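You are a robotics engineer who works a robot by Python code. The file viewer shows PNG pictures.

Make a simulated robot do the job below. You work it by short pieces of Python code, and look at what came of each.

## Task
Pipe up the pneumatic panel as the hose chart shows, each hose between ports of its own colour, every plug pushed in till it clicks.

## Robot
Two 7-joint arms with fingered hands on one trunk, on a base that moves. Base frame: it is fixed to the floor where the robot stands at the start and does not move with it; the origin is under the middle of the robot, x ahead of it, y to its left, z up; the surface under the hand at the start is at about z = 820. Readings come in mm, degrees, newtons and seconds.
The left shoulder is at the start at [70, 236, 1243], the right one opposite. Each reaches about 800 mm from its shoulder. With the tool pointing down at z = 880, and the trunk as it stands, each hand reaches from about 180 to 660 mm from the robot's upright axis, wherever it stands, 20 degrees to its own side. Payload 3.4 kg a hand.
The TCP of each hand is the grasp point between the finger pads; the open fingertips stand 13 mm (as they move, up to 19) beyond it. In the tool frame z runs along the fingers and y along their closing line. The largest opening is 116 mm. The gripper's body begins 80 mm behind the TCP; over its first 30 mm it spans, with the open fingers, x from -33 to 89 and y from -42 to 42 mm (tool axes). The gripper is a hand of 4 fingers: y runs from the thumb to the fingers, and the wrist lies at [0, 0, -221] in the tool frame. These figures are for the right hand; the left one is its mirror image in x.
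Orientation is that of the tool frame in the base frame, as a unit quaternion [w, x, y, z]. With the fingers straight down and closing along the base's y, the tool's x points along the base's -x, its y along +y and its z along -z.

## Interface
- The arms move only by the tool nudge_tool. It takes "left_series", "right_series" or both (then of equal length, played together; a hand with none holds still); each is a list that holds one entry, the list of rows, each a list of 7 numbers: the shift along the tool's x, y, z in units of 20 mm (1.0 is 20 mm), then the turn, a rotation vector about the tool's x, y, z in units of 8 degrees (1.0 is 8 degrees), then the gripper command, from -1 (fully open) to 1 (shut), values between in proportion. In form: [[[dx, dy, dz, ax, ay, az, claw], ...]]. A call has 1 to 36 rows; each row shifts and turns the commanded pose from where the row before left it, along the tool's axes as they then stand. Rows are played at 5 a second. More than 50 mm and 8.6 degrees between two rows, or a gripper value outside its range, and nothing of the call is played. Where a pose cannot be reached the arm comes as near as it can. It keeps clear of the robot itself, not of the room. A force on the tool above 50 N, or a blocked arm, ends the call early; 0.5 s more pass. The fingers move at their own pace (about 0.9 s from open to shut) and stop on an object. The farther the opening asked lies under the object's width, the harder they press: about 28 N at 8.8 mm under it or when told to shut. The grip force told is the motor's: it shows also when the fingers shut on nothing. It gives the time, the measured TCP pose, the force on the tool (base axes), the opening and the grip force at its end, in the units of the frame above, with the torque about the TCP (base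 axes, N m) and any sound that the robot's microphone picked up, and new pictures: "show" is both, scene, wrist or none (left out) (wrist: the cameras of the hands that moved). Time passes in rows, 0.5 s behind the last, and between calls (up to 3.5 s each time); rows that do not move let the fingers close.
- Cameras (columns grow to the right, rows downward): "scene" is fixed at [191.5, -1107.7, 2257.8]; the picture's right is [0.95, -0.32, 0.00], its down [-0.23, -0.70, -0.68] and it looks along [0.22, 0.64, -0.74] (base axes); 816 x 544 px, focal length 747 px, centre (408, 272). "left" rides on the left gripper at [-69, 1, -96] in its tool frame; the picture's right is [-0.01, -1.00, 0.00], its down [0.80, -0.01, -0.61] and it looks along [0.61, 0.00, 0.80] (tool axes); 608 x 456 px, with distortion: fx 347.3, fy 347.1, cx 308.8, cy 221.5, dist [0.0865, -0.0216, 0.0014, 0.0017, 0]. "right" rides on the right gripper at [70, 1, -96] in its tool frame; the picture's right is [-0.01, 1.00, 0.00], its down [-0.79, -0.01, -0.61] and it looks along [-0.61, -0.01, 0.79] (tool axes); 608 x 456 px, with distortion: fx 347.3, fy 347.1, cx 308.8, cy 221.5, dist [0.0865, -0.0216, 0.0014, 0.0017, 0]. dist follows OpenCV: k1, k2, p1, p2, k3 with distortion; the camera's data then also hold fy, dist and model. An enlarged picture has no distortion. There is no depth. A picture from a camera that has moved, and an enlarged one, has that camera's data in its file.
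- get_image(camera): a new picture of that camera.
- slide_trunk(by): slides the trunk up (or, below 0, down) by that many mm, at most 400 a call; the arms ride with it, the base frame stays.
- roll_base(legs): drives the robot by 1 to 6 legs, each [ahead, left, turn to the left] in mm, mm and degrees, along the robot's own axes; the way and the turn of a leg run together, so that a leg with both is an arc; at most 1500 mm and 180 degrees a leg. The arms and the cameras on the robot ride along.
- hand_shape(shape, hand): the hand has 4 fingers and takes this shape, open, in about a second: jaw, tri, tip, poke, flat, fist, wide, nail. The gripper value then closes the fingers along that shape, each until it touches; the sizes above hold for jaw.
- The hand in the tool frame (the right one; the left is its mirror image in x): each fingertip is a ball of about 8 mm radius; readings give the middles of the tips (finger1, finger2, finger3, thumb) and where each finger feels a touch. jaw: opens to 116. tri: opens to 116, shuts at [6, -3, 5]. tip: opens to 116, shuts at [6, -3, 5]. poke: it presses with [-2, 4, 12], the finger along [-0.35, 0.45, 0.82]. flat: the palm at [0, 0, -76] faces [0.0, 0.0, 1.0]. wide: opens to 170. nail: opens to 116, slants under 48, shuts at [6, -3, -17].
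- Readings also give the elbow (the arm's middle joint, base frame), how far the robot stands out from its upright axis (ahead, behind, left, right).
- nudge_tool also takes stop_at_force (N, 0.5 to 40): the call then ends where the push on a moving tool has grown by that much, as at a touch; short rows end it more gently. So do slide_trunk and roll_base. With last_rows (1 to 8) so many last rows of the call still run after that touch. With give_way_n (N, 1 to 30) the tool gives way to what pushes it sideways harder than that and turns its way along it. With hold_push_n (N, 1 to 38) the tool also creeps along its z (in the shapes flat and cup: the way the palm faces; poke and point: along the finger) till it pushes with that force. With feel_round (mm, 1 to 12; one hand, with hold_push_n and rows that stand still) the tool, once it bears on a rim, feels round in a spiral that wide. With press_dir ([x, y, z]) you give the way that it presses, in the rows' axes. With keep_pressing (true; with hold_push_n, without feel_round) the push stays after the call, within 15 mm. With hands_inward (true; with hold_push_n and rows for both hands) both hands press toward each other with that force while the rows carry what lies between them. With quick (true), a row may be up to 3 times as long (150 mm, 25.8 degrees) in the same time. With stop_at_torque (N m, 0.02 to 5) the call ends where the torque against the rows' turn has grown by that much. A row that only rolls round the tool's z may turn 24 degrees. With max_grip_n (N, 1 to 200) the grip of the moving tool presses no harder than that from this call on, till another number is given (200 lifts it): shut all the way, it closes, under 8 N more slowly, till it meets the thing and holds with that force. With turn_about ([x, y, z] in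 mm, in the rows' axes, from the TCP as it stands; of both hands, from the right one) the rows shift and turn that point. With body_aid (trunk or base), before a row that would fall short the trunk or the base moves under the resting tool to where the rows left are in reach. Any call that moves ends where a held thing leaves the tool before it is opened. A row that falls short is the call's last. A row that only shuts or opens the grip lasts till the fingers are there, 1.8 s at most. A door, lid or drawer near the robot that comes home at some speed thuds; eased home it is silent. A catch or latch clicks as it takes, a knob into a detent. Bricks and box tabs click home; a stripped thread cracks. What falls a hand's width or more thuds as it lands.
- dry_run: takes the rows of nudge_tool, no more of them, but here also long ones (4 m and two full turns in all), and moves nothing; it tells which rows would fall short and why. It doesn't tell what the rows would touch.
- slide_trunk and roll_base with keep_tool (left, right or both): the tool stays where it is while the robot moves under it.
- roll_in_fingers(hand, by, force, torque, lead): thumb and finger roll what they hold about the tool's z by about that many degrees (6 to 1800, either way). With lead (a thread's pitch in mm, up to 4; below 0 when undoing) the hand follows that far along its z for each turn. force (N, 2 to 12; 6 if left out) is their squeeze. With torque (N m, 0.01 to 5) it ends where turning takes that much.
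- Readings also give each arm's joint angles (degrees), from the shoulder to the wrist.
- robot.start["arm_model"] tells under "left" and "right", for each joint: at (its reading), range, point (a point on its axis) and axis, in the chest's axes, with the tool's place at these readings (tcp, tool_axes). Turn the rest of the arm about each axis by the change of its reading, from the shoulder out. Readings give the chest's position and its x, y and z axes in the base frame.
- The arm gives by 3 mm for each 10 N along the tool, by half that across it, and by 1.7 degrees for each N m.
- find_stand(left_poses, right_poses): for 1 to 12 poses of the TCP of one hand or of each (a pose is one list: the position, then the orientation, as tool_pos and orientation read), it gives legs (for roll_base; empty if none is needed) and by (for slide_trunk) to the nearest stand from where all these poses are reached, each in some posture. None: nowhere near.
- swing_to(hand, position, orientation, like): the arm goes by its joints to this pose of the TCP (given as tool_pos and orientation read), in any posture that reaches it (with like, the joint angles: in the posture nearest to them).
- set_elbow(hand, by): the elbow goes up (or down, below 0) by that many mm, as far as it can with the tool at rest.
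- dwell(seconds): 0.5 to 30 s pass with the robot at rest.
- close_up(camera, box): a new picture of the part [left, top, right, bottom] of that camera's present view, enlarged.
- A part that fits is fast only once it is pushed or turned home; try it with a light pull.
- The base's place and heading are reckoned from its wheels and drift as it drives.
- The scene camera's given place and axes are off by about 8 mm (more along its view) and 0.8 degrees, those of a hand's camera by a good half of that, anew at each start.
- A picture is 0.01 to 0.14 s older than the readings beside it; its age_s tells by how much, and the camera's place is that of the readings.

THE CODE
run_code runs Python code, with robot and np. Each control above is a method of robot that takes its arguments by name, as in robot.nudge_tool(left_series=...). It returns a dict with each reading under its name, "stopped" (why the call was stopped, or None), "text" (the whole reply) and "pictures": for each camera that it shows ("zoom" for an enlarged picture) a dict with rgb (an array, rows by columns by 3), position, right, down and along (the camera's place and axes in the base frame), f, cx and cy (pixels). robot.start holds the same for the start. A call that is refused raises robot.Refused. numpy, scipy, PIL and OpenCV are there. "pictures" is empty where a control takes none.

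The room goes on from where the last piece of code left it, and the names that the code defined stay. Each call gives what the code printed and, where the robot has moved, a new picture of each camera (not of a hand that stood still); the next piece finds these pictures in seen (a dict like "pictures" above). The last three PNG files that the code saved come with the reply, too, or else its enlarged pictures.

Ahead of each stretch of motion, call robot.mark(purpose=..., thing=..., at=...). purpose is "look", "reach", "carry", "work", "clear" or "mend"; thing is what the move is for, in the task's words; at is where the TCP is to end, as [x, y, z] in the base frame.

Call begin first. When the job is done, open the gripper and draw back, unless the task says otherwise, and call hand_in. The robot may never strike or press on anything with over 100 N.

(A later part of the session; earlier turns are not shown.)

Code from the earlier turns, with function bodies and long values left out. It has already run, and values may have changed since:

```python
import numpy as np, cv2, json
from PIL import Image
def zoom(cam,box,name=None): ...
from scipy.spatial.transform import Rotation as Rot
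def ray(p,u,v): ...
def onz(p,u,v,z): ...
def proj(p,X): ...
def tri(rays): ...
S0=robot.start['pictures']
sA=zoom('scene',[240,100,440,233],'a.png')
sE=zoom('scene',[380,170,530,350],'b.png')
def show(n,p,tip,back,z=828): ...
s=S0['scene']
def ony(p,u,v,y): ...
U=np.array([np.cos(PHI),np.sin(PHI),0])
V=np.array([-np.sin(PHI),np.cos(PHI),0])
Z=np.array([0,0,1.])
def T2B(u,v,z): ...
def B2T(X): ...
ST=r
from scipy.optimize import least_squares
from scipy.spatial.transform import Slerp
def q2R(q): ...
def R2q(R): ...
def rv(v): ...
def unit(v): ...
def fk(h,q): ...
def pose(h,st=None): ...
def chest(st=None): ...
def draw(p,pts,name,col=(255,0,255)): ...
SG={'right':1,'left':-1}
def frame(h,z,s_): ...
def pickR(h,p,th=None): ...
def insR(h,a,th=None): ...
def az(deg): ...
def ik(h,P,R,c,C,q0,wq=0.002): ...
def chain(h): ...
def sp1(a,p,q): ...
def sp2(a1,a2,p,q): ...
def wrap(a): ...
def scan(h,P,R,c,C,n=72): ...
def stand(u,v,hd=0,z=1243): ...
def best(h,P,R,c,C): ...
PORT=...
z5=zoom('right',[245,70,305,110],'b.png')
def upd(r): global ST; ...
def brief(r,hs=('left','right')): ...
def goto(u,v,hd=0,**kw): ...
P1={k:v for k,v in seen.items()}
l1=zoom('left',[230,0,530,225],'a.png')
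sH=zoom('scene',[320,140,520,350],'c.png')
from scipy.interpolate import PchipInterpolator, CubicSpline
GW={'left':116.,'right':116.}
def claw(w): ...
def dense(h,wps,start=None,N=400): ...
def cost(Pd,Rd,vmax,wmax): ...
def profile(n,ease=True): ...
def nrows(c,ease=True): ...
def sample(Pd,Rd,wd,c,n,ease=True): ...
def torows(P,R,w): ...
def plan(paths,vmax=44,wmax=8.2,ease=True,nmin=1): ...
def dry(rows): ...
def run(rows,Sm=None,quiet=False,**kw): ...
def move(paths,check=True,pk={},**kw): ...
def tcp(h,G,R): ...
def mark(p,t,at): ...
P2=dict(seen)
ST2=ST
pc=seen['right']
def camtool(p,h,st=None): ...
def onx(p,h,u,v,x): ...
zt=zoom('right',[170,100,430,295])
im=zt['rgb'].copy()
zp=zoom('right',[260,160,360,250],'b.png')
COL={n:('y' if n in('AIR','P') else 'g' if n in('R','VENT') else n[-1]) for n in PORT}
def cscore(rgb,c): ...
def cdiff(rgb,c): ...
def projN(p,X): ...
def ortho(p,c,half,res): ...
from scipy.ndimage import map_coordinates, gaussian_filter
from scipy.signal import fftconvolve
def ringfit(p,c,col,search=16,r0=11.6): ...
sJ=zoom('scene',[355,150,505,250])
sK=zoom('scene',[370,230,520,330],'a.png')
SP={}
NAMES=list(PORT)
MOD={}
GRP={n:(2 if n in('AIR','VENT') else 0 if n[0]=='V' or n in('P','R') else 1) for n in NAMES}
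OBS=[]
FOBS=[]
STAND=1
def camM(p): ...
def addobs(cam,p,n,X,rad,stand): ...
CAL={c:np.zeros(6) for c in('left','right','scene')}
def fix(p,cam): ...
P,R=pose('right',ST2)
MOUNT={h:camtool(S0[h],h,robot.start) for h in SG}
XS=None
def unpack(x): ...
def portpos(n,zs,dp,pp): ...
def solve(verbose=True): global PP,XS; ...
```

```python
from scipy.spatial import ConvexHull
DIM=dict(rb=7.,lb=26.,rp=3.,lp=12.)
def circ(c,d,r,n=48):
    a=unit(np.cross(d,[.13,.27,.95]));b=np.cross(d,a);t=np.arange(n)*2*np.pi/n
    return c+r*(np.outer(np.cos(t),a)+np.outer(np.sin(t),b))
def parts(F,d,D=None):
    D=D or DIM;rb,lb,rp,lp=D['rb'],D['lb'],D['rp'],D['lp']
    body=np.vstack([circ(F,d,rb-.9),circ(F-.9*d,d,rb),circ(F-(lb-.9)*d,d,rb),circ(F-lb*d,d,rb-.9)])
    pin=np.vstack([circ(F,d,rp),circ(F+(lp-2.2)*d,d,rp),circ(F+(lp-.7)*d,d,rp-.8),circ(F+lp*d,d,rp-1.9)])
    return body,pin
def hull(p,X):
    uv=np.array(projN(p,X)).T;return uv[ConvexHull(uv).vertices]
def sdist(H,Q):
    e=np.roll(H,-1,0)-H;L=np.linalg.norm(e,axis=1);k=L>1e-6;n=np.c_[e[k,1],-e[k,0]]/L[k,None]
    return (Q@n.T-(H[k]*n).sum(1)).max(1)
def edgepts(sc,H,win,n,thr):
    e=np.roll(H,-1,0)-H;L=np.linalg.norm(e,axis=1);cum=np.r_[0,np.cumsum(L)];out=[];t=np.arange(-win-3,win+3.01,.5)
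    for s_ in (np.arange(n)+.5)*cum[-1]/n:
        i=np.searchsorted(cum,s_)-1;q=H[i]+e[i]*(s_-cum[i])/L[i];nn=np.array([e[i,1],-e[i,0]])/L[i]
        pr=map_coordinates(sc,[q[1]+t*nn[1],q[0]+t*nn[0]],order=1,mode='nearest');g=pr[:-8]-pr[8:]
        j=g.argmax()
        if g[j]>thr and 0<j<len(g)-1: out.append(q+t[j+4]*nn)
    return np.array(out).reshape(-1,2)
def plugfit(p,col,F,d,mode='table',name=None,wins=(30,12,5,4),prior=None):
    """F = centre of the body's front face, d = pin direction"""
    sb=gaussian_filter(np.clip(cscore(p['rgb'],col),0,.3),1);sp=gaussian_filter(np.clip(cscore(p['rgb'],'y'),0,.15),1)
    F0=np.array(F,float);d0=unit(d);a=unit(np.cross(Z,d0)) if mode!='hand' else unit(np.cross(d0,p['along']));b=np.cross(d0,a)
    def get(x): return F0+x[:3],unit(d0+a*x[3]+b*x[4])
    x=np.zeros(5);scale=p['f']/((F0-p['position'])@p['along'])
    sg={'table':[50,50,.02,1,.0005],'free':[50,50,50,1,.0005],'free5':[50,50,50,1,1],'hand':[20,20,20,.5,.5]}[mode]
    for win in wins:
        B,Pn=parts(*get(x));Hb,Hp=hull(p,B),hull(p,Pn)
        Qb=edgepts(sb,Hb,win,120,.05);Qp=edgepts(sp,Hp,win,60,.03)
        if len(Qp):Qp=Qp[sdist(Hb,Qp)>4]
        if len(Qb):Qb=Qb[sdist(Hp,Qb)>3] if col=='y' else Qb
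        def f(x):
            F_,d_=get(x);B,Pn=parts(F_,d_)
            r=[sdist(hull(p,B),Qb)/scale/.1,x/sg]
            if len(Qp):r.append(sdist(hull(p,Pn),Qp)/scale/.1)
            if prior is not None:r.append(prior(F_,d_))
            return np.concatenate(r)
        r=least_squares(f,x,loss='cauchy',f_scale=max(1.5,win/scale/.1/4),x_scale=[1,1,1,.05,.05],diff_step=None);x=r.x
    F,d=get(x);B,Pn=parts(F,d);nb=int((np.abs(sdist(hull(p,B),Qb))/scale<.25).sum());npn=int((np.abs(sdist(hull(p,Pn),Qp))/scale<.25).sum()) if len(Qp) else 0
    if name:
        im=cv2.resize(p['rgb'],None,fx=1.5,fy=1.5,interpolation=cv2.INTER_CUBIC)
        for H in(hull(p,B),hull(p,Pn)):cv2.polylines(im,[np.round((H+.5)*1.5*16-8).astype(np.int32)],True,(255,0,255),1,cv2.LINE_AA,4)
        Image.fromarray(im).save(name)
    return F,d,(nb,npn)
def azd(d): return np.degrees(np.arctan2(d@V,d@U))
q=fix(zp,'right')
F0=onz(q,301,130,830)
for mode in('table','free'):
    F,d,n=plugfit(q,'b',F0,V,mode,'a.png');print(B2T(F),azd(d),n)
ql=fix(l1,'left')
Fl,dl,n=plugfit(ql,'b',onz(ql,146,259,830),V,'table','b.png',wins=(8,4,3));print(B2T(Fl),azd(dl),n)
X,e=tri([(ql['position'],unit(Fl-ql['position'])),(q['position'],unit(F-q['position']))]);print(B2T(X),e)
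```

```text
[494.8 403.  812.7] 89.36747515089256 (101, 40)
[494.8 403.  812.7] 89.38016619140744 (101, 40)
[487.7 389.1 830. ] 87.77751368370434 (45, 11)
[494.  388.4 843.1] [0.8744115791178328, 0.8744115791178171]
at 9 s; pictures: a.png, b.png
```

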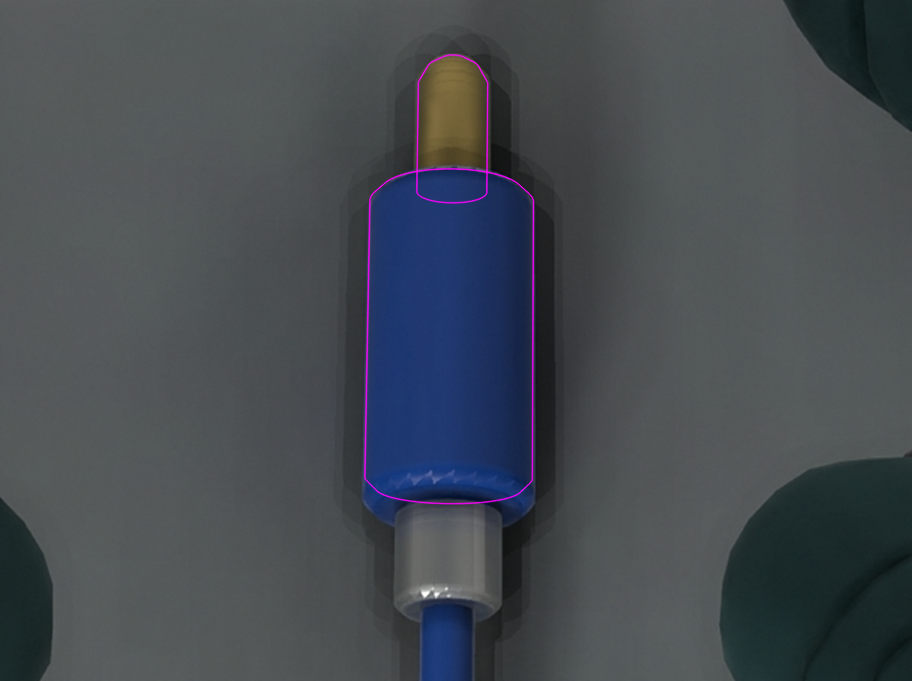

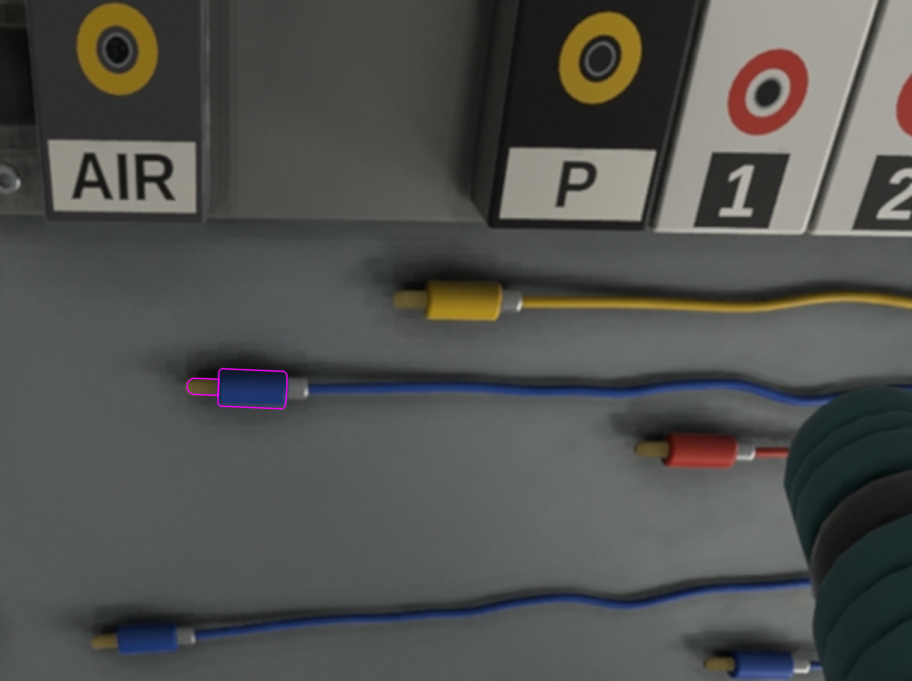

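```python
def plugfit(p,col,F,d,mode='table',name=None,wins=(30,12,5,4),fitdim=False,basis=None):
    sb=gaussian_filter(np.clip(cscore(p['rgb'],col),0,.3),1);sp=gaussian_filter(np.clip(cscore(p['rgb'],'y'),0,.15),1)
    F0=np.array(F,float);d0=unit(d)
    if basis is None:
        a=unit(np.cross(Z,d0)) if mode!='hand' else unit(np.cross(d0,p['along']));b=np.cross(d0,a)
        TB,DB={'table':([U,V],[a]),'free':([U,V,Z],[a]),'free5':([U,V,Z],[a,b]),'hand':([U,V,Z],[a,b])}[mode]
    else: TB,DB=basis
    TB=np.array(TB).T;DB=np.array(DB).reshape(-1,3).T;nt=TB.shape[1];nd=DB.shape[1]
    def get(x):
        D=dict(DIM)
        if fitdim:
            for i,k in enumerate(D):D[k]+=x[nt+nd+i]
        return F0+TB@x[:nt],unit(d0+DB@x[nt:nt+nd]/20),D
    x=np.zeros(nt+nd+4*fitdim);scale=p['f']/((F0-p['position'])@p['along'])
    for win in wins:
        F,d,D=get(x);B,Pn=parts(F,d,D);Hb,Hp=hull(p,B),hull(p,Pn)
        Hf=hull(p,np.vstack([circ(F-D['lb']*d,d,5),circ(F-(D['lb']+8)*d,d,5)]))
        Qb=edgepts(sb,Hb,win,120,.05);Qp=edgepts(sp,Hp,win,60,.03)
        if len(Qp):Qp=Qp[sdist(Hb,Qp)>4]
        if len(Qb):Qb=Qb[sdist(Hf,Qb)>2]
        if len(Qb) and col=='y':Qb=Qb[sdist(Hp,Qb)>3]
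        def f(x):
            B,Pn=parts(*get(x))
            r=[sdist(hull(p,B),Qb)/scale/.1,x/10]
            if len(Qp):r.append(sdist(hull(p,Pn),Qp)/scale/.1)
            return np.concatenate(r)
        def jac(x): return np.array([(f(x+.02*e)-f(x-.02*e))/.04 for e in np.eye(len(x))]).T
        r=least_squares(f,x,jac,loss='cauchy',f_scale=max(1.5,win/scale/.1/4),max_nfev=25);x=r.x
    F,d,D=get(x);B,Pn=parts(F,d,D);tol=max(.25,.7/scale)
    nb=int((np.abs(sdist(hull(p,B),Qb))/scale<tol).sum());npn=int((np.abs(sdist(hull(p,Pn),Qp))/scale<tol).sum()) if len(Qp) else 0
    if fitdim:print({k:round(v,2) for k,v in D.items()})
    if name:
        im=cv2.resize(p['rgb'],None,fx=1.25,fy=1.25,interpolation=cv2.INTER_CUBIC)
        for H in(hull(p,B),hull(p,Pn)):cv2.polylines(im,[np.round((H+.5)*1.25*16-8).astype(np.int32)],True,(255,0,255),1,cv2.LINE_AA,4)
        Image.fromarray(im).save(name)
    return F,d,(nb,npn)
for z in (826.5,832):
    F,d,n=plugfit(q,'b',onz(q,301,130,z),V,'table','a.png',fitdim=True);print(B2T(F),azd(d),n)
    q5=fix(z5,'right');F,d,n=plugfit(q5,'y',onz(q5,198,253,z),-V,'table','b.png',fitdim=True);print(B2T(F),azd(d),n)
    Fl,dl,n=plugfit(ql,'b',onz(ql,146,259,z),V,'table',wins=(8,4,3),fitdim=True);print(B2T(Fl),azd(dl),n)
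```

```text
{'rb': np.float64(6.5), 'lb': np.float64(26.44), 'rp': np.float64(2.82), 'lp': np.float64(12.58)}
[494.7 395.4 826.5] 89.39728922455194 (102, 38)
{'rb': np.float64(6.46), 'lb': np.float64(25.93), 'rp': np.float64(2.89), 'lp': np.float64(12.24)}
[ 524.9 -161.9  826.5] -90.25121914028165 (91, 45)
{'rb': np.float64(6.43), 'lb': np.float64(26.54), 'rp': np.float64(3.2), 'lp': np.float64(12.32)}
[486.3 389.2 826.5] 88.7951886540574 (100, 41)
{'rb': np.float64(6.31), 'lb': np.float64(25.72), 'rp': np.float64(2.75), 'lp': np.float64(12.24)}
[494.7 392.6 832. ] 89.42498302517662 (102, 38)
{'rb': np.float64(6.37), 'lb': np.float64(25.58), 'rp': np.float64(2.85), 'lp': np.float64(12.09)}
[ 523.4 -161.1  832. ] -90.24952718128847 (90, 45)
{'rb': np.float64(6.33), 'lb': np.float64(26.05), 'rp': np.float64(3.2), 'lp': np.float64(12.06)}
[488.6 389.2 832. ] 88.74908675687323 (99, 41)
at 9 s; pictures: a.png, b.png
```

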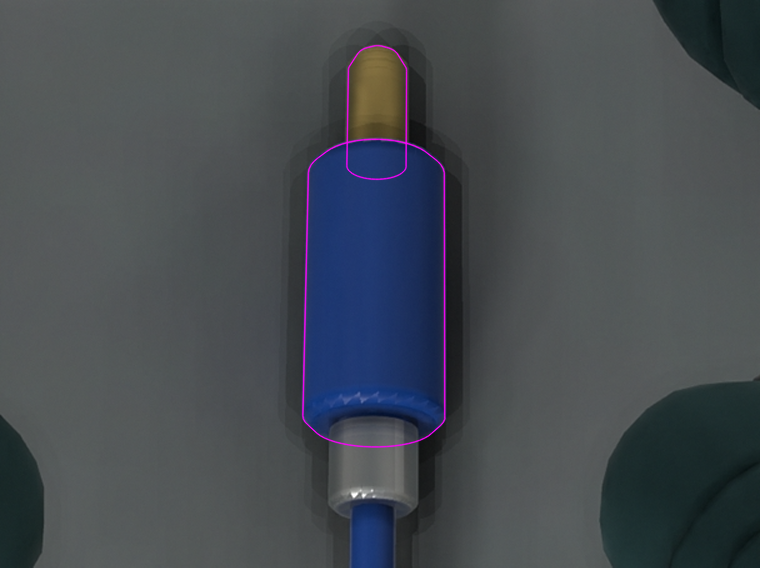

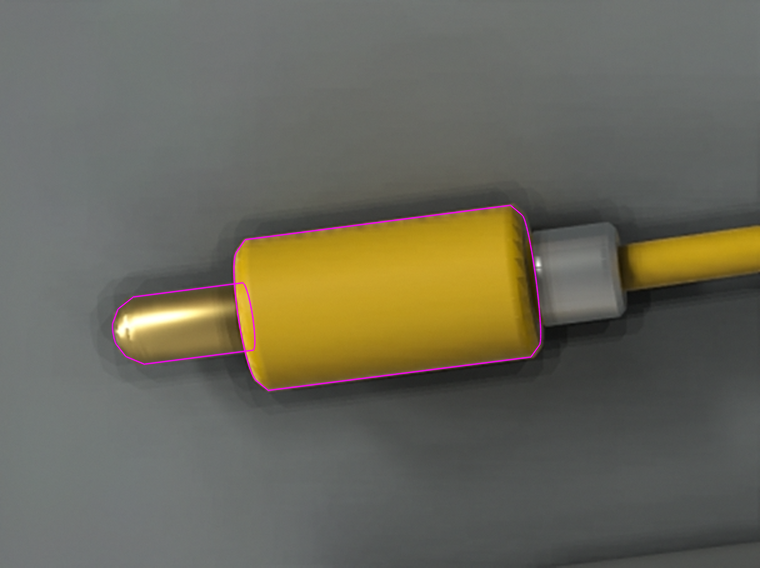

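```python
DIM.update(rb=6.5,lb=26.,rp=2.85,lp=12.2)
TH=np.radians(73)
PIN={h:np.array([-19.*SG[h],0,5]) for h in SG}
ZT=820.;BACK=19.
def look(h,X,half,name=None):
    """zoom of camera h around world point X, half-width in mm; calibrated"""
    p=fix(robot.get_image(camera=h)['pictures'][h],h);u,v=proj(p,X);r_=half*p['f']/((X-p['position'])@p['along'])
    W,H=(816,544) if h=='scene' else (608,456)
    rx=r_*W/H;u=np.clip(u,rx,W-rx);v=np.clip(v,r_,H-r_)
    return fix(zoom(h,[max(0,u-rx),max(0,v-r_),min(W,u+rx),min(H,v+r_)],name),h)
def settle(h):
    """present hand pose from the camera data of a new picture"""
    p=robot.get_image(camera=h)['pictures'][h];R=camM(p)@MOUNT[h][1].T
    R=Rot.from_matrix(R).as_matrix();return p['position']-R@MOUNT[h][0],R
print(B2T(settle('right')[0]),B2T(pose('right')[0]))
F=T2B(494.7,395,ZT+6.5);d=az(89.4)
Rp=pickR('right',d);G=F-BACK*d+2*Z
r=move({'right':[(tcp('right',G-6*d+18*Z,Rp),Rp,30)]})
print(r['right_fingertips'],B2T(np.array(r['right_elbow'])),B2T(settle('right')[0]))
q=look('right',F-13*d,30)
for mode in('table','free'):
    F_,d_,n=plugfit(q,'b',F,d,mode,'a.png');print(B2T(F_),azd(d_),n)
```

```text
[490.8 346.9 906.3] [490.4 344.8 906.8]
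2 rows; every row is in reach
t 9.7 stopped: None
  right T [495.9 371.3 864.4] F [-0.1, -0.3, -0.4] M [0.0, 0.04, 0.03] w 29.9 g 0.2 q [36.2, -0.6, -96.6, 77.8, 53.9, -3.6, 73.0]
  * right joints allow a turn about the tool's z of : [140.0, -360.0]
  err right [ 1.5  0.5 -1.7] 0.3
[[19.6, 23.1, 5.7], [-19.1, 23.0, 4.7], [-19.3, -23.3, 5.1], [19.2, -21.8, 4.6]] [ 463.5 -131.3 1021.2] [493.7 372.3 866.1]
[493.5 395.5 826.5] 89.07891762194043 (97, 26)
[493.5 394.7 827.5] 89.1126278359008 (98, 32)
at 10 s; pictures: scene, right, a.png
```

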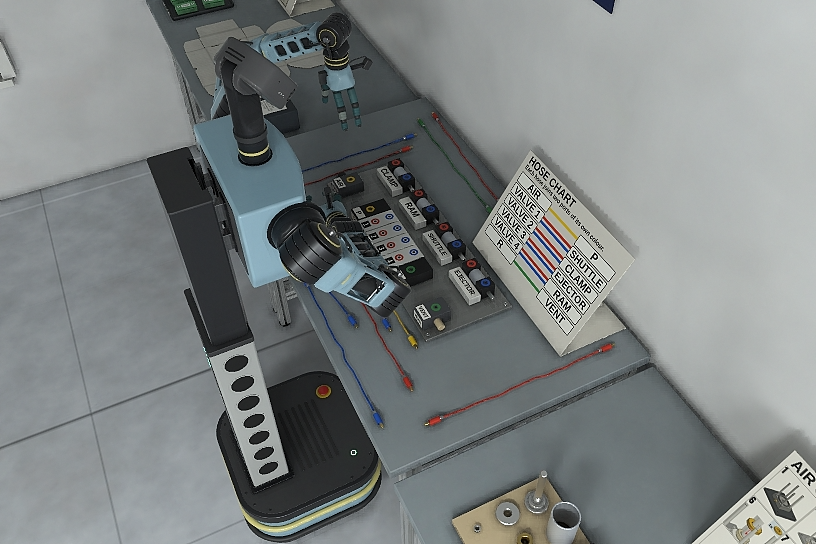

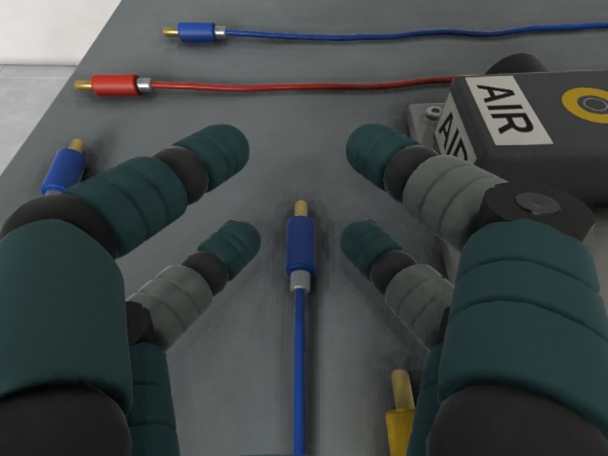

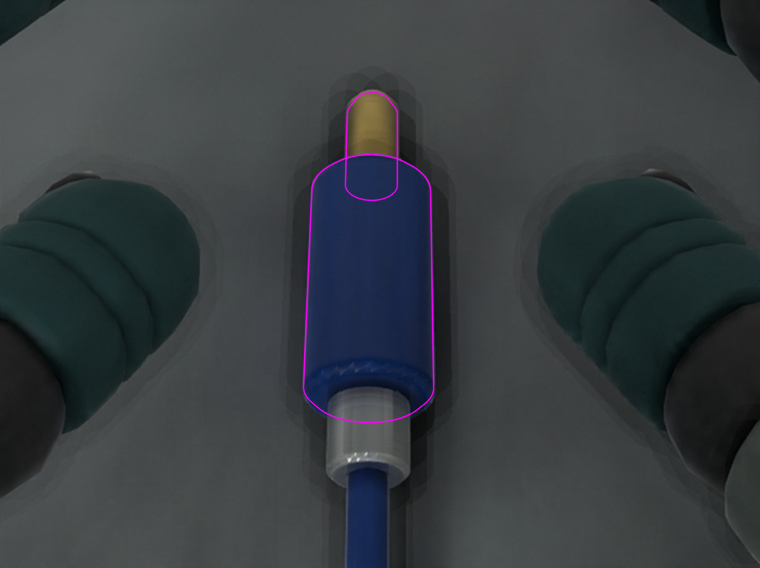

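```python
_pose=pose
def pose(h,st=None):
    return _pose(h,st) if st is not None else settle(h)
def line(h,pts,w=None):
    """explicit rows through TCP poses [(P,R,w)]"""
    P0,R0=pose(h);P=np.array([P0]+[p[0] for p in pts]);R=np.array([R0]+[p[1] for p in pts]);ws=[GW[h]]+[p[2] for p in pts]
    return {h:torows(P,R,ws)},{h:(P,R,ws)}
F=T2B(493.5,395.2,826.7);d=az(89.1);Rp=pickR('right',d);G=F-BACK*d;G[2]=828
T0=tcp('right',G,Rp)
rows,Sm=line('right',[(T0+10*Z-2*d,Rp,28),(T0+5*Z,Rp,26)]+[(T0+k*Z,Rp,26) for k in(3.5,2,1,0,-1,-2,-3)])
r=run(rows,Sm,stop_at_force=2.5)
P,R=pose('right');print('pinch',B2T(P+R@PIN['right']),r['right_fingertips'])
```

```text
t 12.4 stopped: stopped in row 9 (right hand): the force on the tool changed by as much as was asked; the commanded pose now lies on the row's line, as far along as the tool got
  right T [492.6 377.3 846.6] F [-0.1, -1.2, 0.4] M [0.01, -0.01, -0.02] w 25.5 g 0.0 q [38.0, -3.4, -100.9, 72.5, 56.0, 0.4, 74.0]
  * right_touch : [None, [-26.3, 21.3, 6.5], [-25.3, -21.3, 7.0], None]
  * right joints allow a turn about the tool's z of : [120.0, -360.0]
  * stopped in row 9 (right hand) : the force on the tool changed by as much as was asked; the commanded pose now lies on the row's line, as far along as the tool got
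  err right [0.1 1.5 1.8] 0.3
pinch [493.3 377.6 826.8] [[19.2, 21.7, 5.7], [-18.6, 20.7, 4.1], [-18.8, -20.7, 4.7], [18.7, -20.9, 4.8]]
at 12 s; pictures: scene, right
```

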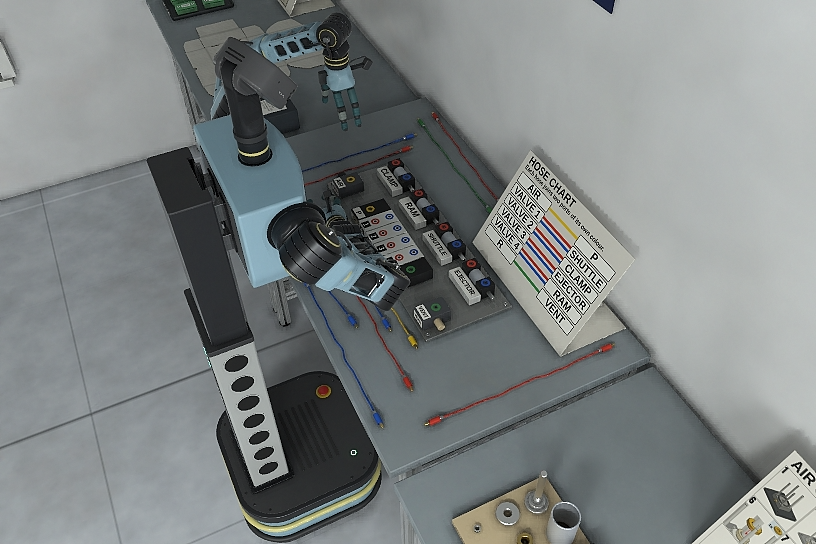

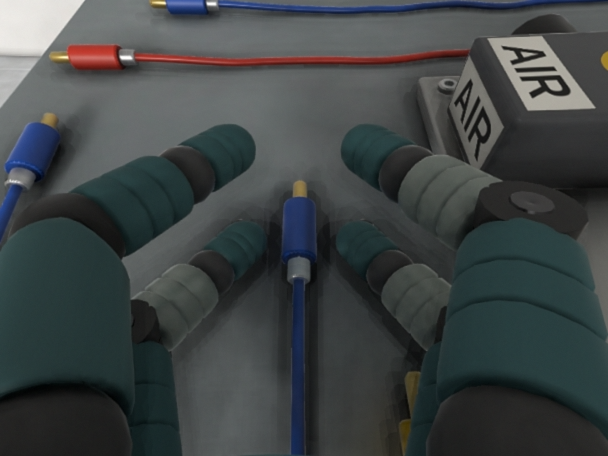

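```python
q=look('right',F-13*d,25);F_,d_,n=plugfit(q,'b',F,d,'table');print(B2T(F_),azd(d_),n)
G=F_-BACK*d_;G[2]=827.3
T0=tcp('right',G,Rp)
rows,Sm=line('right',[(T0,Rp,20),(T0,Rp,3.5)])
r=run(rows,Sm);print(r['right_fingertips'])
def inhand(h,col,name=None,guess=None):
    P,R=pose(h);sg=SG[h]
    if guess is None:
        dt=np.array([np.cos(TH)*sg,0,np.sin(TH)]);Ft=PIN[h]+BACK*dt
    else: Ft,dt=guess
    q=look(h,P+R@(Ft-7*dt),27)
    F,d,n=plugfit(q,col,P+R@Ft,R@dt,'hand',name,wins=(20,10,5,4))
    Ft,dt=R.T@(F-P),R.T@d
    off=PIN[h]-Ft
    print('in hand F',Ft,'theta %.1f yaw %.1f'%(np.degrees(np.arctan2(dt[2],dt[0]*sg)),np.degrees(np.arcsin(dt[1]))),'pinch behind %.1f off-axis'%(-off@dt),off-(off@dt)*dt,n)
    return Ft,dt
IH={}
IH['right']=inhand('right','b','a.png')
```

```text
[493.  395.9 826.7] 89.09866462560811 (89, 32)
t 17.7 stopped: None
  right T [494.5 375.3 847.4] F [-1.3, 0.3, 1.6] M [0.0, 0.02, 0.02] w 17.1 g 28.0 q [38.7, -3.2, -101.9, 72.6, 56.6, 1.7, 74.6]
  * right_touch : [None, [-20.0, 7.0, 2.0], [-20.4, -6.2, 1.9], None]
  * right joints allow a turn about the tool's z of : [200.0, -360.0]
  err right [ 0.4 -0.9  1.6] 0.6
[[18.4, 3.4, -1.8], [-19.1, 10.9, 1.8], [-19.2, -11.1, 2.3], [18.1, -7.2, 0.0]]
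in hand F [-14.5   0.2  22.7] theta 71.0 yaw 0.5 pinch behind 18.2 off-axis [ 1.4 -0.1 -0.5] (54, 14)
at 18 s; pictures: scene, right, a.png
```

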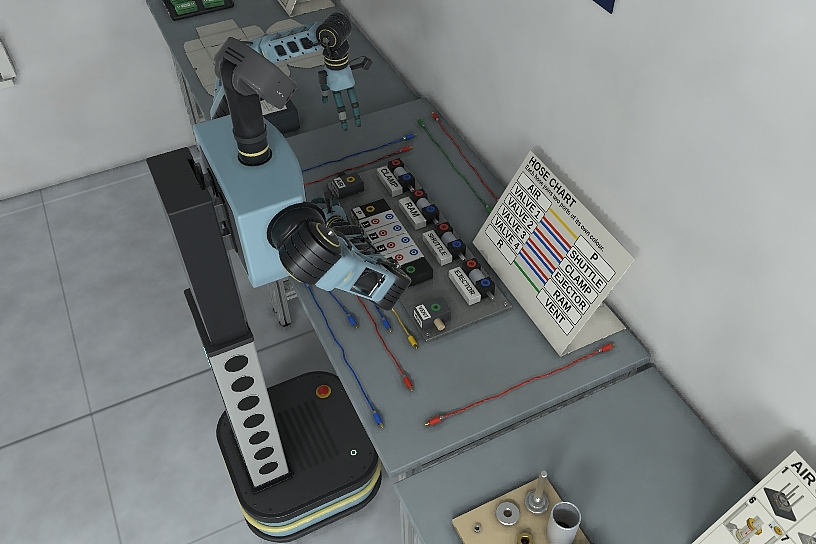

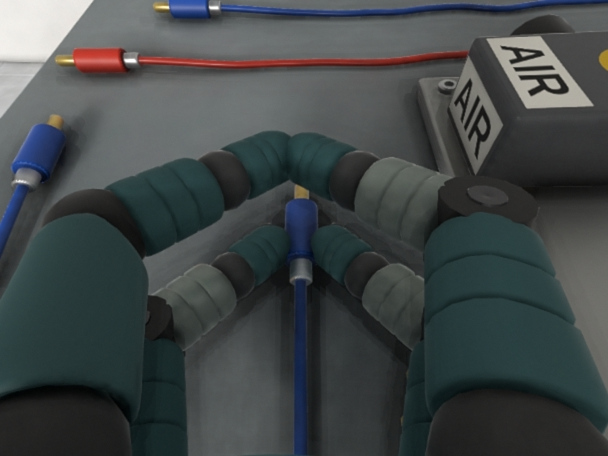

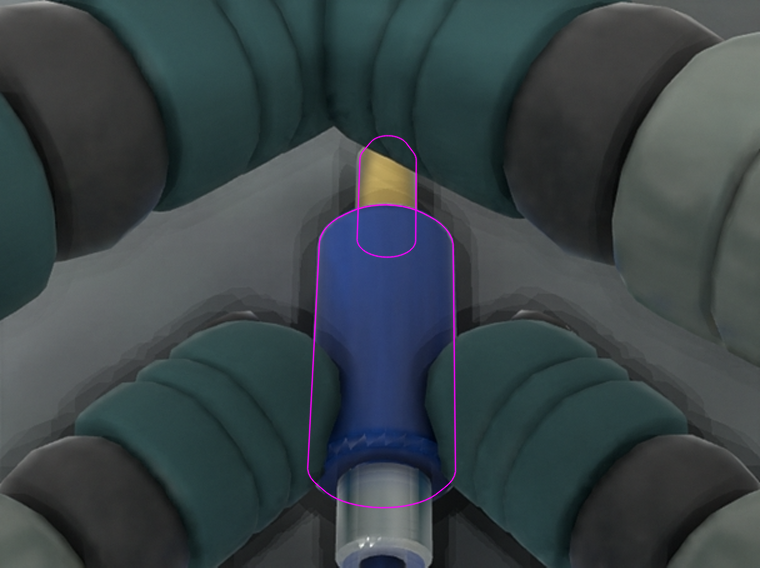

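```python
def insPose(h,n,a,hgt,ih=None,off=(0,0)):
    """TCP pose with the plug upright and its pin's tip hgt above port n; a = azimuth of the lean"""
    Ft,dt=ih or IH[h];sg=SG[h];a=az(a)
    st=np.array([sg,0,0.]);st=unit(st-dt*(st@dt))
    R=np.array([-Z,a,np.cross(-Z,a)]).T@np.array([dt,st,np.cross(dt,st)])
    tip=PP[n]+hgt*Z+off[0]*U+off[1]*V
    return tip-R@(Ft+DIM['lp']*dt),R
def mix(R0,R1,f): return Slerp([0,1],Rot.from_matrix([R0,R1]))(f).as_matrix()
def ang(R0,R1): return np.degrees(Rot.from_matrix(R0.T@R1).magnitude())
c,C=chest();P0,R0=pose('right')
for a in(150,180,-160,-135):
    P,R=insPose('right','V3b',a,40);print(a,round(ang(R0,R)),best('right',P,R,c,C))
P,R=insPose('right','V3b',-170,40)
W=[(P0+T2B(0,-25,65),mix(R0,R,.12)),(T2B(560,240,975),mix(R0,R,.55)),(P,R)]
rows,Sm=plan({'right':W},vmax=35,wmax=7.5);dry(rows)
```

```text
150 107 m20 n22 D=433 q=[  85.   -2. -102.   95.   69.  -92.   39.] el=[ 574. -123. 1213.]
180 122 m29 n29 D=390 q=[  87.    7. -104.  107.   64.  -82.   15.] el=[ 578. -166. 1221.]
-160 134 m31 n31 D=370 q=[ 100.    9. -114.  112.   70.  -64.   -0.] el=[ 576. -179. 1280.]
-135 150 m29 n43 D=362 q=[ 66.  22. -86. 114.  54. -81. -44.] el=[ 546. -240. 1141.]
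19 rows; every row is in reach
at 20 s; pictures: scene
```

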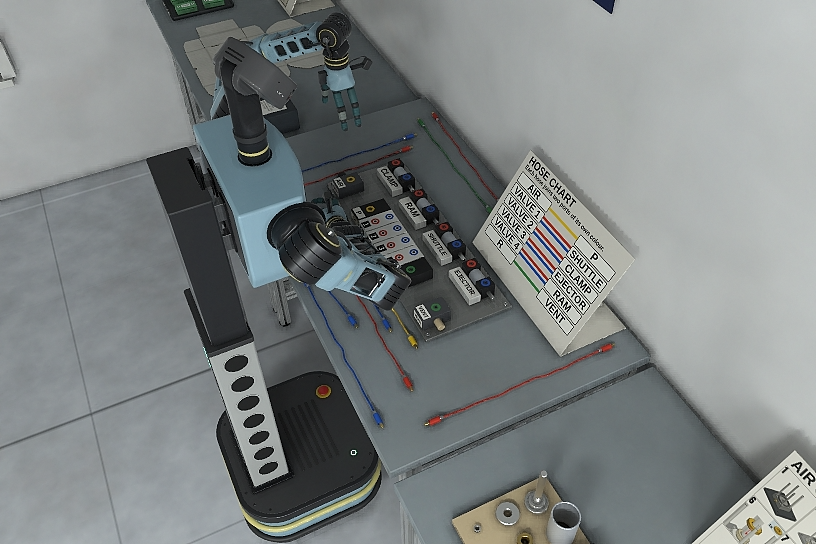

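```python
P,R=insPose('right','V3b',180,40)
W=[(P0+T2B(0,-25,65),mix(R0,R,.12)),(T2B(560,240,970),mix(R0,R,.55)),(P,R)]
mark('carry','blue hose plug to valve 3',insPose('right','V3b',180,-12)[0])
r=move({'right':W},pk=dict(vmax=35,wmax=7.5))
IH['right']=inhand('right','b','a.png',IH['right'])
def seeports(h,names=None,add=True,search=6,zoomed=()):
    raw=robot.get_image(camera=h)['pictures'][h];p=fix(raw,h);out={}
    for n in names or NAMES:
        c=PP[n];u,v=proj(p,c)
        if not(15<u<593 and 15<v<441) or (c-p['position'])@p['along']<40:continue
        q=look(h,c,24) if (c-p['position'])@p['along']<260 else p
        f=ringfit(q,c,COL[n],search)
        if f and f[2]>=34 and abs(f[1]-11.5)<.7:
            out[n]=f[0];print('   ',n,B2T(f[0]-c),round(f[1],2),f[2])
            if add:
                cc=camM(q).T@(f[0]-q['position'])*11.5/f[1]
                OBS.append((h,STAND,np.array(q['raw']['position']),camM(q['raw']),n,cc))
    return out
o=seeports('right');solve()
sz=zoom('scene',[300,170,480,350],'b.png')
```

```text
18 rows; every row is in reach
t 24.8 stopped: None
  right T [618.4 125.3 943.6] F [-0.2, 0.5, -0.4] M [-0.02, 0.02, 0.01] w 5.6 g 1.4 q [95.8, 4.0, -110.4, 108.2, 69.8, -75.2, 19.4]
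  * right joints allow a turn about the tool's z of : [200.0, -190.0]
  err right [-0.9 -1.3  1.6] 0.4
in hand F [-14.5   0.2  22.7] theta 71.0 yaw 0.5 pinch behind 18.2 off-axis [ 1.4 -0.1 -0.5] (0, 0)
    R [-3.6  8.1  0. ] 10.92 72
    SHb [-3.9 -1.8  0. ] 11.68 72
    V1r [-3.8 -1.   0. ] 10.93 55
    V1b [-5.5 -0.8  0. ] 10.94 72
    V2r [-3.6  1.1  0. ] 10.92 57
    V2b [-5.4  1.2  0. ] 10.92 72
    V3r [-3.5  3.3  0. ] 10.9 61
    V3b [-5.4  3.4  0. ] 10.9 65
    V4r [-3.4  5.7  0. ] 10.86 58
    V4b [-5.2  5.7  0. ] 10.88 72
left [ 3.64  0.93  1.93 -0.15  0.12  0.28] +- [2.03 1.89 1.76 0.3  0.28 0.27]
right [1.52 2.85 2.59 0.83 0.33 0.16] +- [0.48 0.57 0.77 0.18 0.18 0.15]
scene [-20.92   5.4   -3.24  -0.06   0.41   0.85] +- [7.55 3.88 2.8  0.12 0.23 0.27]
z [868.45 868.39 868.69] [0.67 0.8  0.78] panel [[599.25 154.41  -0.87]
 [598.82 156.2   -0.82]] [0.76 0.42 0.18]
rms 0.8356943425693047 last [('V2r', [0.2, 0.2], np.float64(-1.6)), ('V2b', [-0.1, 0.5], np.float64(-2.1)), ('V3r', [-0.0, -0.0], np.float64(-2.3)), ('V3b', [-0.2, 0.5], np.float64(-2.8)), ('V4r', [-0.5, -0.2], np.float64(-3.3)), ('V4b', [-0.7, 0.4], np.float64(-3.4))]
at 25 s; pictures: scene, right, a.png, b.png
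```

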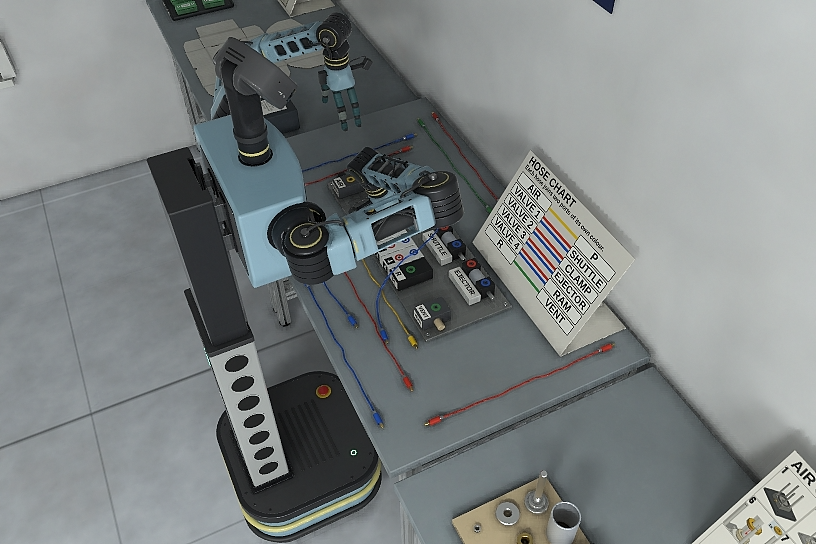

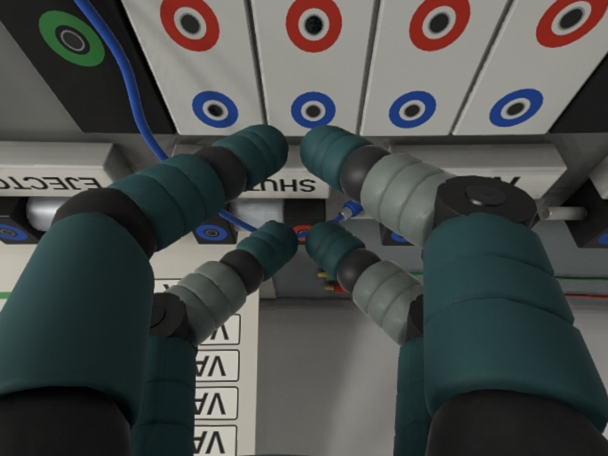

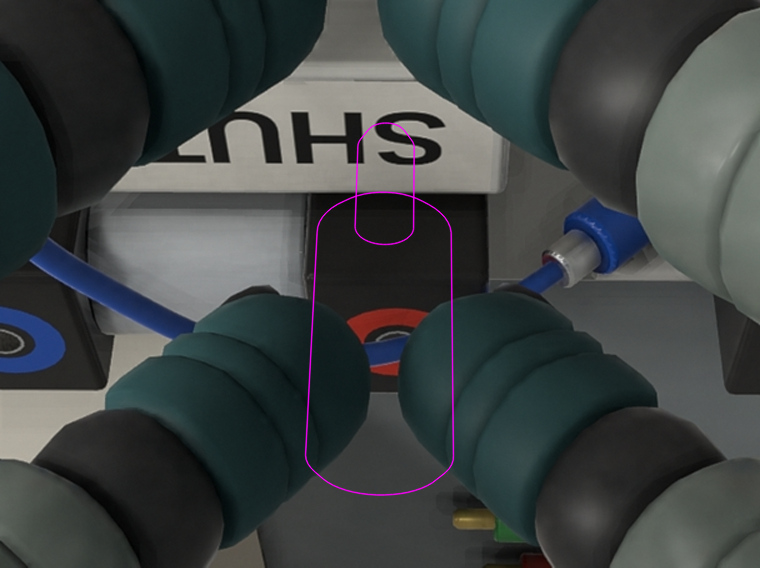

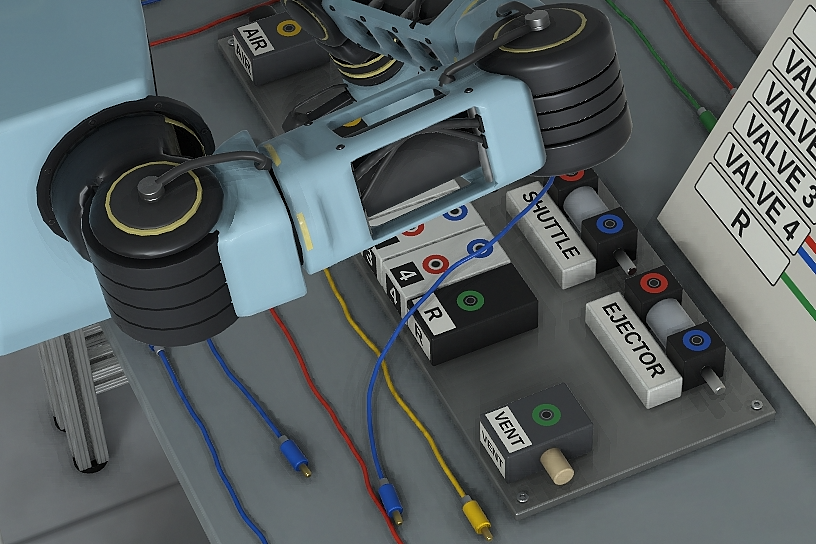

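```python
print(r['text'])
zq=zoom('right',[300,170,400,245],'a.png')
zs_=zoom('scene',[380,200,470,270],'b.png')
lq=robot.get_image(camera='left')['pictures']['left'];Image.fromarray(lq['rgb']).save('c.png')
```

```text
t: 24.8
left_tool_pos: [536.2, 460.8, 1127.8]
left_orientation: [-0.001, -0.063, 0.998, -0.001]
left_ft_force: [0.5, 0.5, 0.4]
left_torque: [-0.03, 0.02, 0.01]
left_gripper_width: 116.0
left_finger_force: 0.1
left_shape: tip
left_fingertips: [[-18.8, 66.2, 5.0], [18.7, 65.9, 4.7], [18.4, -66.3, 5.6], [-19.7, -66.5, 5.4]]
left_joint angles: [54.8, 76.4, -30.1, 126.6, -80.8, 115.0, -42.0]
left_elbow: [309.5, 616.1, 1221.3]
right_tool_pos: [597.5, 202.9, 943.6]
right_orientation: [0.168, -0.062, 0.984, 0.005]
right_ft_force: [-0.2, 0.5, -0.4]
right_torque: [-0.02, 0.02, 0.01]
right_gripper_width: 5.6
right_finger_force: 1.4
right_shape: tip
right_fingertips: [[19.2, 9.0, 4.0], [-18.8, 8.9, 3.8], [-19.0, -8.5, 3.9], [18.8, -11.8, 4.8]]
right_joint angles: [95.8, 4.0, -110.4, 108.2, 69.8, -75.2, 19.4]
right_elbow: [590.5, -81.4, 1260.6]
right joints allow a turn about the tool's z of: [200.0, -190.0]
trunk travel left (down, up): [-751.0, 189.0]
robot x, y, heading: [225.9, 102.4, 7.3]
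stands out: [450.0, 263.0, 573.0, 298.0]
chest position: [225.3, 106.2, 1243.8]
chest axes: [[0.9922, 0.1247, -0.0022], [-0.1247, 0.9922, -0.0015], [0.002, 0.0018, 1.0]]
at 25 s; pictures: a.png, b.png, c.png
```

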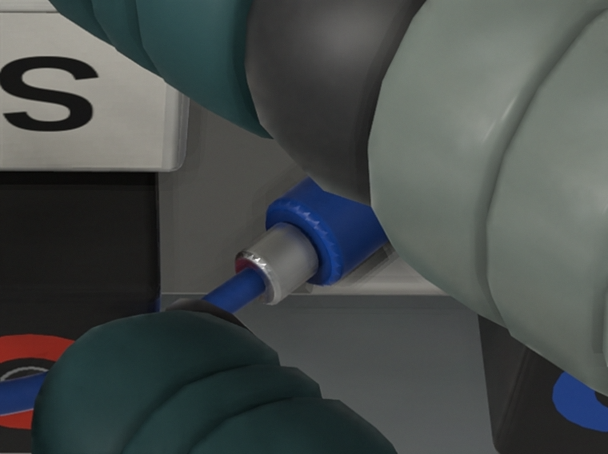

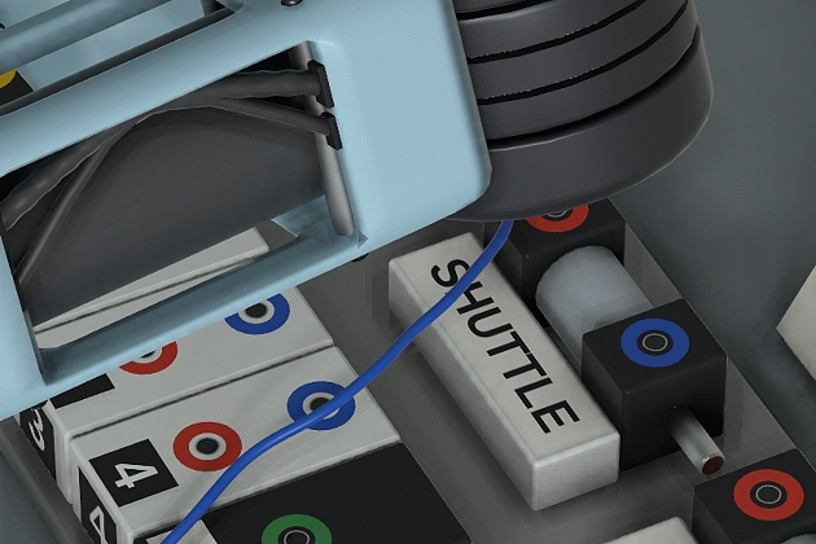

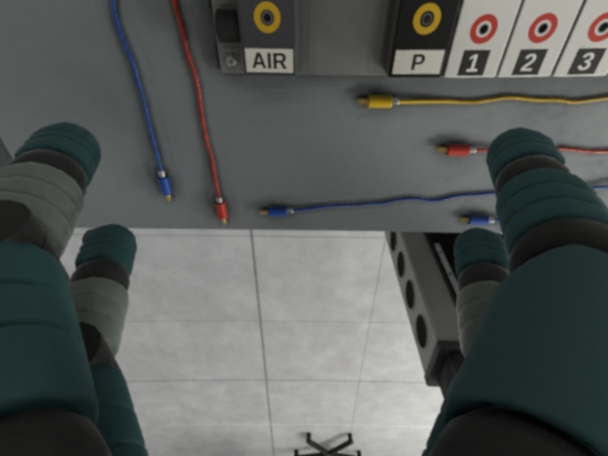

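```python
def mosaic(cam,u0,u1,v0,v1,z,name,res=.8,p=None):
    p=p or fix(robot.get_image(camera=cam)['pictures'][cam],cam)
    a,b=np.meshgrid(np.arange(v1,v0,-res),np.arange(u1,u0,-res))
    X=b[...,None]*U+a[...,None]*V+z*Z;u,v=projN(p,X)
    im=cv2.remap(p['rgb'],u.astype(np.float32),v.astype(np.float32),cv2.INTER_CUBIC,borderValue=(0,0,0))
    for vv in np.arange(np.ceil(v0/50)*50,v1,50):
        x=int((v1-vv)/res);cv2.line(im,(x,0),(x,8),(255,255,0),1);cv2.putText(im,'%d'%vv,(x-12,20),0,.38,(255,255,0))
    for uu in np.arange(np.ceil(u0/50)*50,u1,50):
        y=int((u1-uu)/res);cv2.line(im,(0,y),(8,y),(255,255,0),1);cv2.putText(im,'%d'%uu,(10,y+4),0,.38,(255,255,0))
        for vv in np.arange(np.ceil(v0/50)*50,v1,50): cv2.circle(im,(int((v1-vv)/res),y),1,(255,255,0),-1)
    Image.fromarray(im).save(name)
def top(u0,u1,v0,v1,z=826,name='a.png',res=None):
    p=fix(robot.get_image(camera='scene')['pictures']['scene'],'scene')
    uv=np.array([proj(p,T2B(a,b,z)) for a in(u0,u1) for b in(v0,v1)]);lo=uv.min(0);hi=uv.max(0)
    q=fix(zoom('scene',[max(0,lo[0]),max(0,lo[1]),min(816,hi[0]+1),min(544,hi[1]+1)]),'scene')
    mosaic('scene',u0,u1,v0,v1,z,name,res or max((v1-v0)/1000,(u1-u0)/750),q);return q
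q=top(330,620,-400,60,824)
for nm,col,uv in(('B3b','b',(492,-110)),('B2b','b',(410,-45)),('Yb','y',(527,-160)),('R3b','r',(470,-265)),('B4b','b',(368,-320))):
    print(nm,proj(q,T2B(*uv,826)))
```

```text
B3b [378.2 182.9]
B2b [257.3 163.4]
Yb [442.5 210.3]
R3b [439.  331.1]
B4b [352.9 435.9]
at 25 s; pictures: a.png
```

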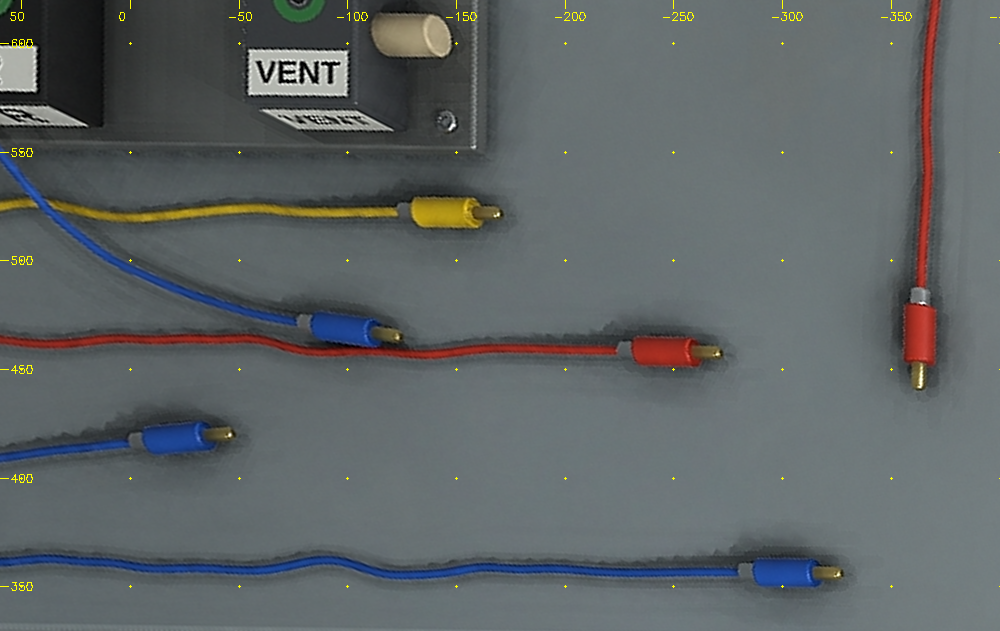

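```python
rr_=fix(robot.get_image(camera='right')['pictures']['right'],'right')
sq=fix(sz,'scene')
sc_pts=np.array([(555,177),(540,197),(520,217),(500,236),(480,251),(455,268),(435,287),(415,310),(395,335),(380,360),(372,395),(374,440),(383,478)],float)
ss=PchipInterpolator(np.arange(len(sc_pts)),sc_pts)(np.linspace(0,len(sc_pts)-1,300))
for uv in [(83,3),(107,38),(126,72),(134,105),(144,132),(161,154),(224,214),(248,227),(301,238),(338,218)]:
    b=min(((tri([ray(rr_,*uv),ray(sq,*w)]),w) for w in ss),key=lambda t:t[0][1][0])
    print(uv,B2T(b[0][0]),round(b[0][1][0],1),b[1])
zq=zoom('right',[40,0,340,250],'a.png')
print({n:B2T(PP[n]) for n in('V4b','V3b','SHr','R')})
```

```text
(83, 3) [586.6  49.9 878.4] 0.2 [438.6 283.3]
(107, 38) [597.2  53.6 881.1] 0.1 [447.9 274.1]
(126, 72) [609.   56.1 884.3] 0.1 [459.3 264.7]
(134, 105) [620.5  55.5 889.5] 0.1 [471.8 256.5]
(144, 132) [631.5  56.  893.3] 0.0 [483.2 248.7]
(161, 154) [643.7  59.2 894.6] 0.0 [494.3 240.6]
(224, 214) [689.6  79.2 897. ] 0.1 [531.5 206. ]
(248, 227) [707.   90.3 894.9] 0.2 [543.3 193.1]
(301, 238) [735.7 120.2 881.4] 4.1 [555. 177.]
(338, 218) [751.8 148.3 851.8] 5.3 [555. 177.]
{'V4b': array([639.8,  81.1, 868.4]), 'V3b': array([640.5, 130.9, 868.4]), 'SHr': array([754.4, 129. , 868.4]), 'R': array([605.3,  30.7, 868.4])}
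at 25 s; pictures: a.png
```

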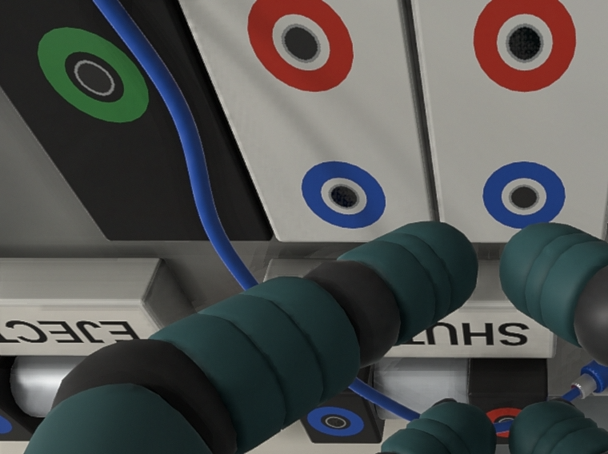

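```python
def downR(h,a): return frame(h,-Z,az(a))
Rh=downR('right',-151);Ph=T2B(690,80,896.5+2.5)
P0,R0=pose('right')
mark('mend','blue hose',Ph)
r=move({'right':[(Ph+T2B(-10,6,38),mix(R0,Rh,.9),34),(Ph,Rh,30)]},pk=dict(vmax=25,wmax=7))
zq=zoom('right',[200,90,410,300],'a.png')
```

```text
8 rows; every row is in reach
t 27.0 stopped: None
  right T [691.   80.3 897.8] F [0.1, -0.7, -0.7] M [0.01, 0.01, 0.05] w 30.1 g 0.0 q [87.0, 10.6, -108.4, 83.3, 89.2, -71.0, -45.7]
  * right joints allow a turn about the tool's z of : [220.0, -120.0]
  err right [ 3.1 -0.1 -1.1] 0.4
at 27 s; pictures: scene, right, a.png
```

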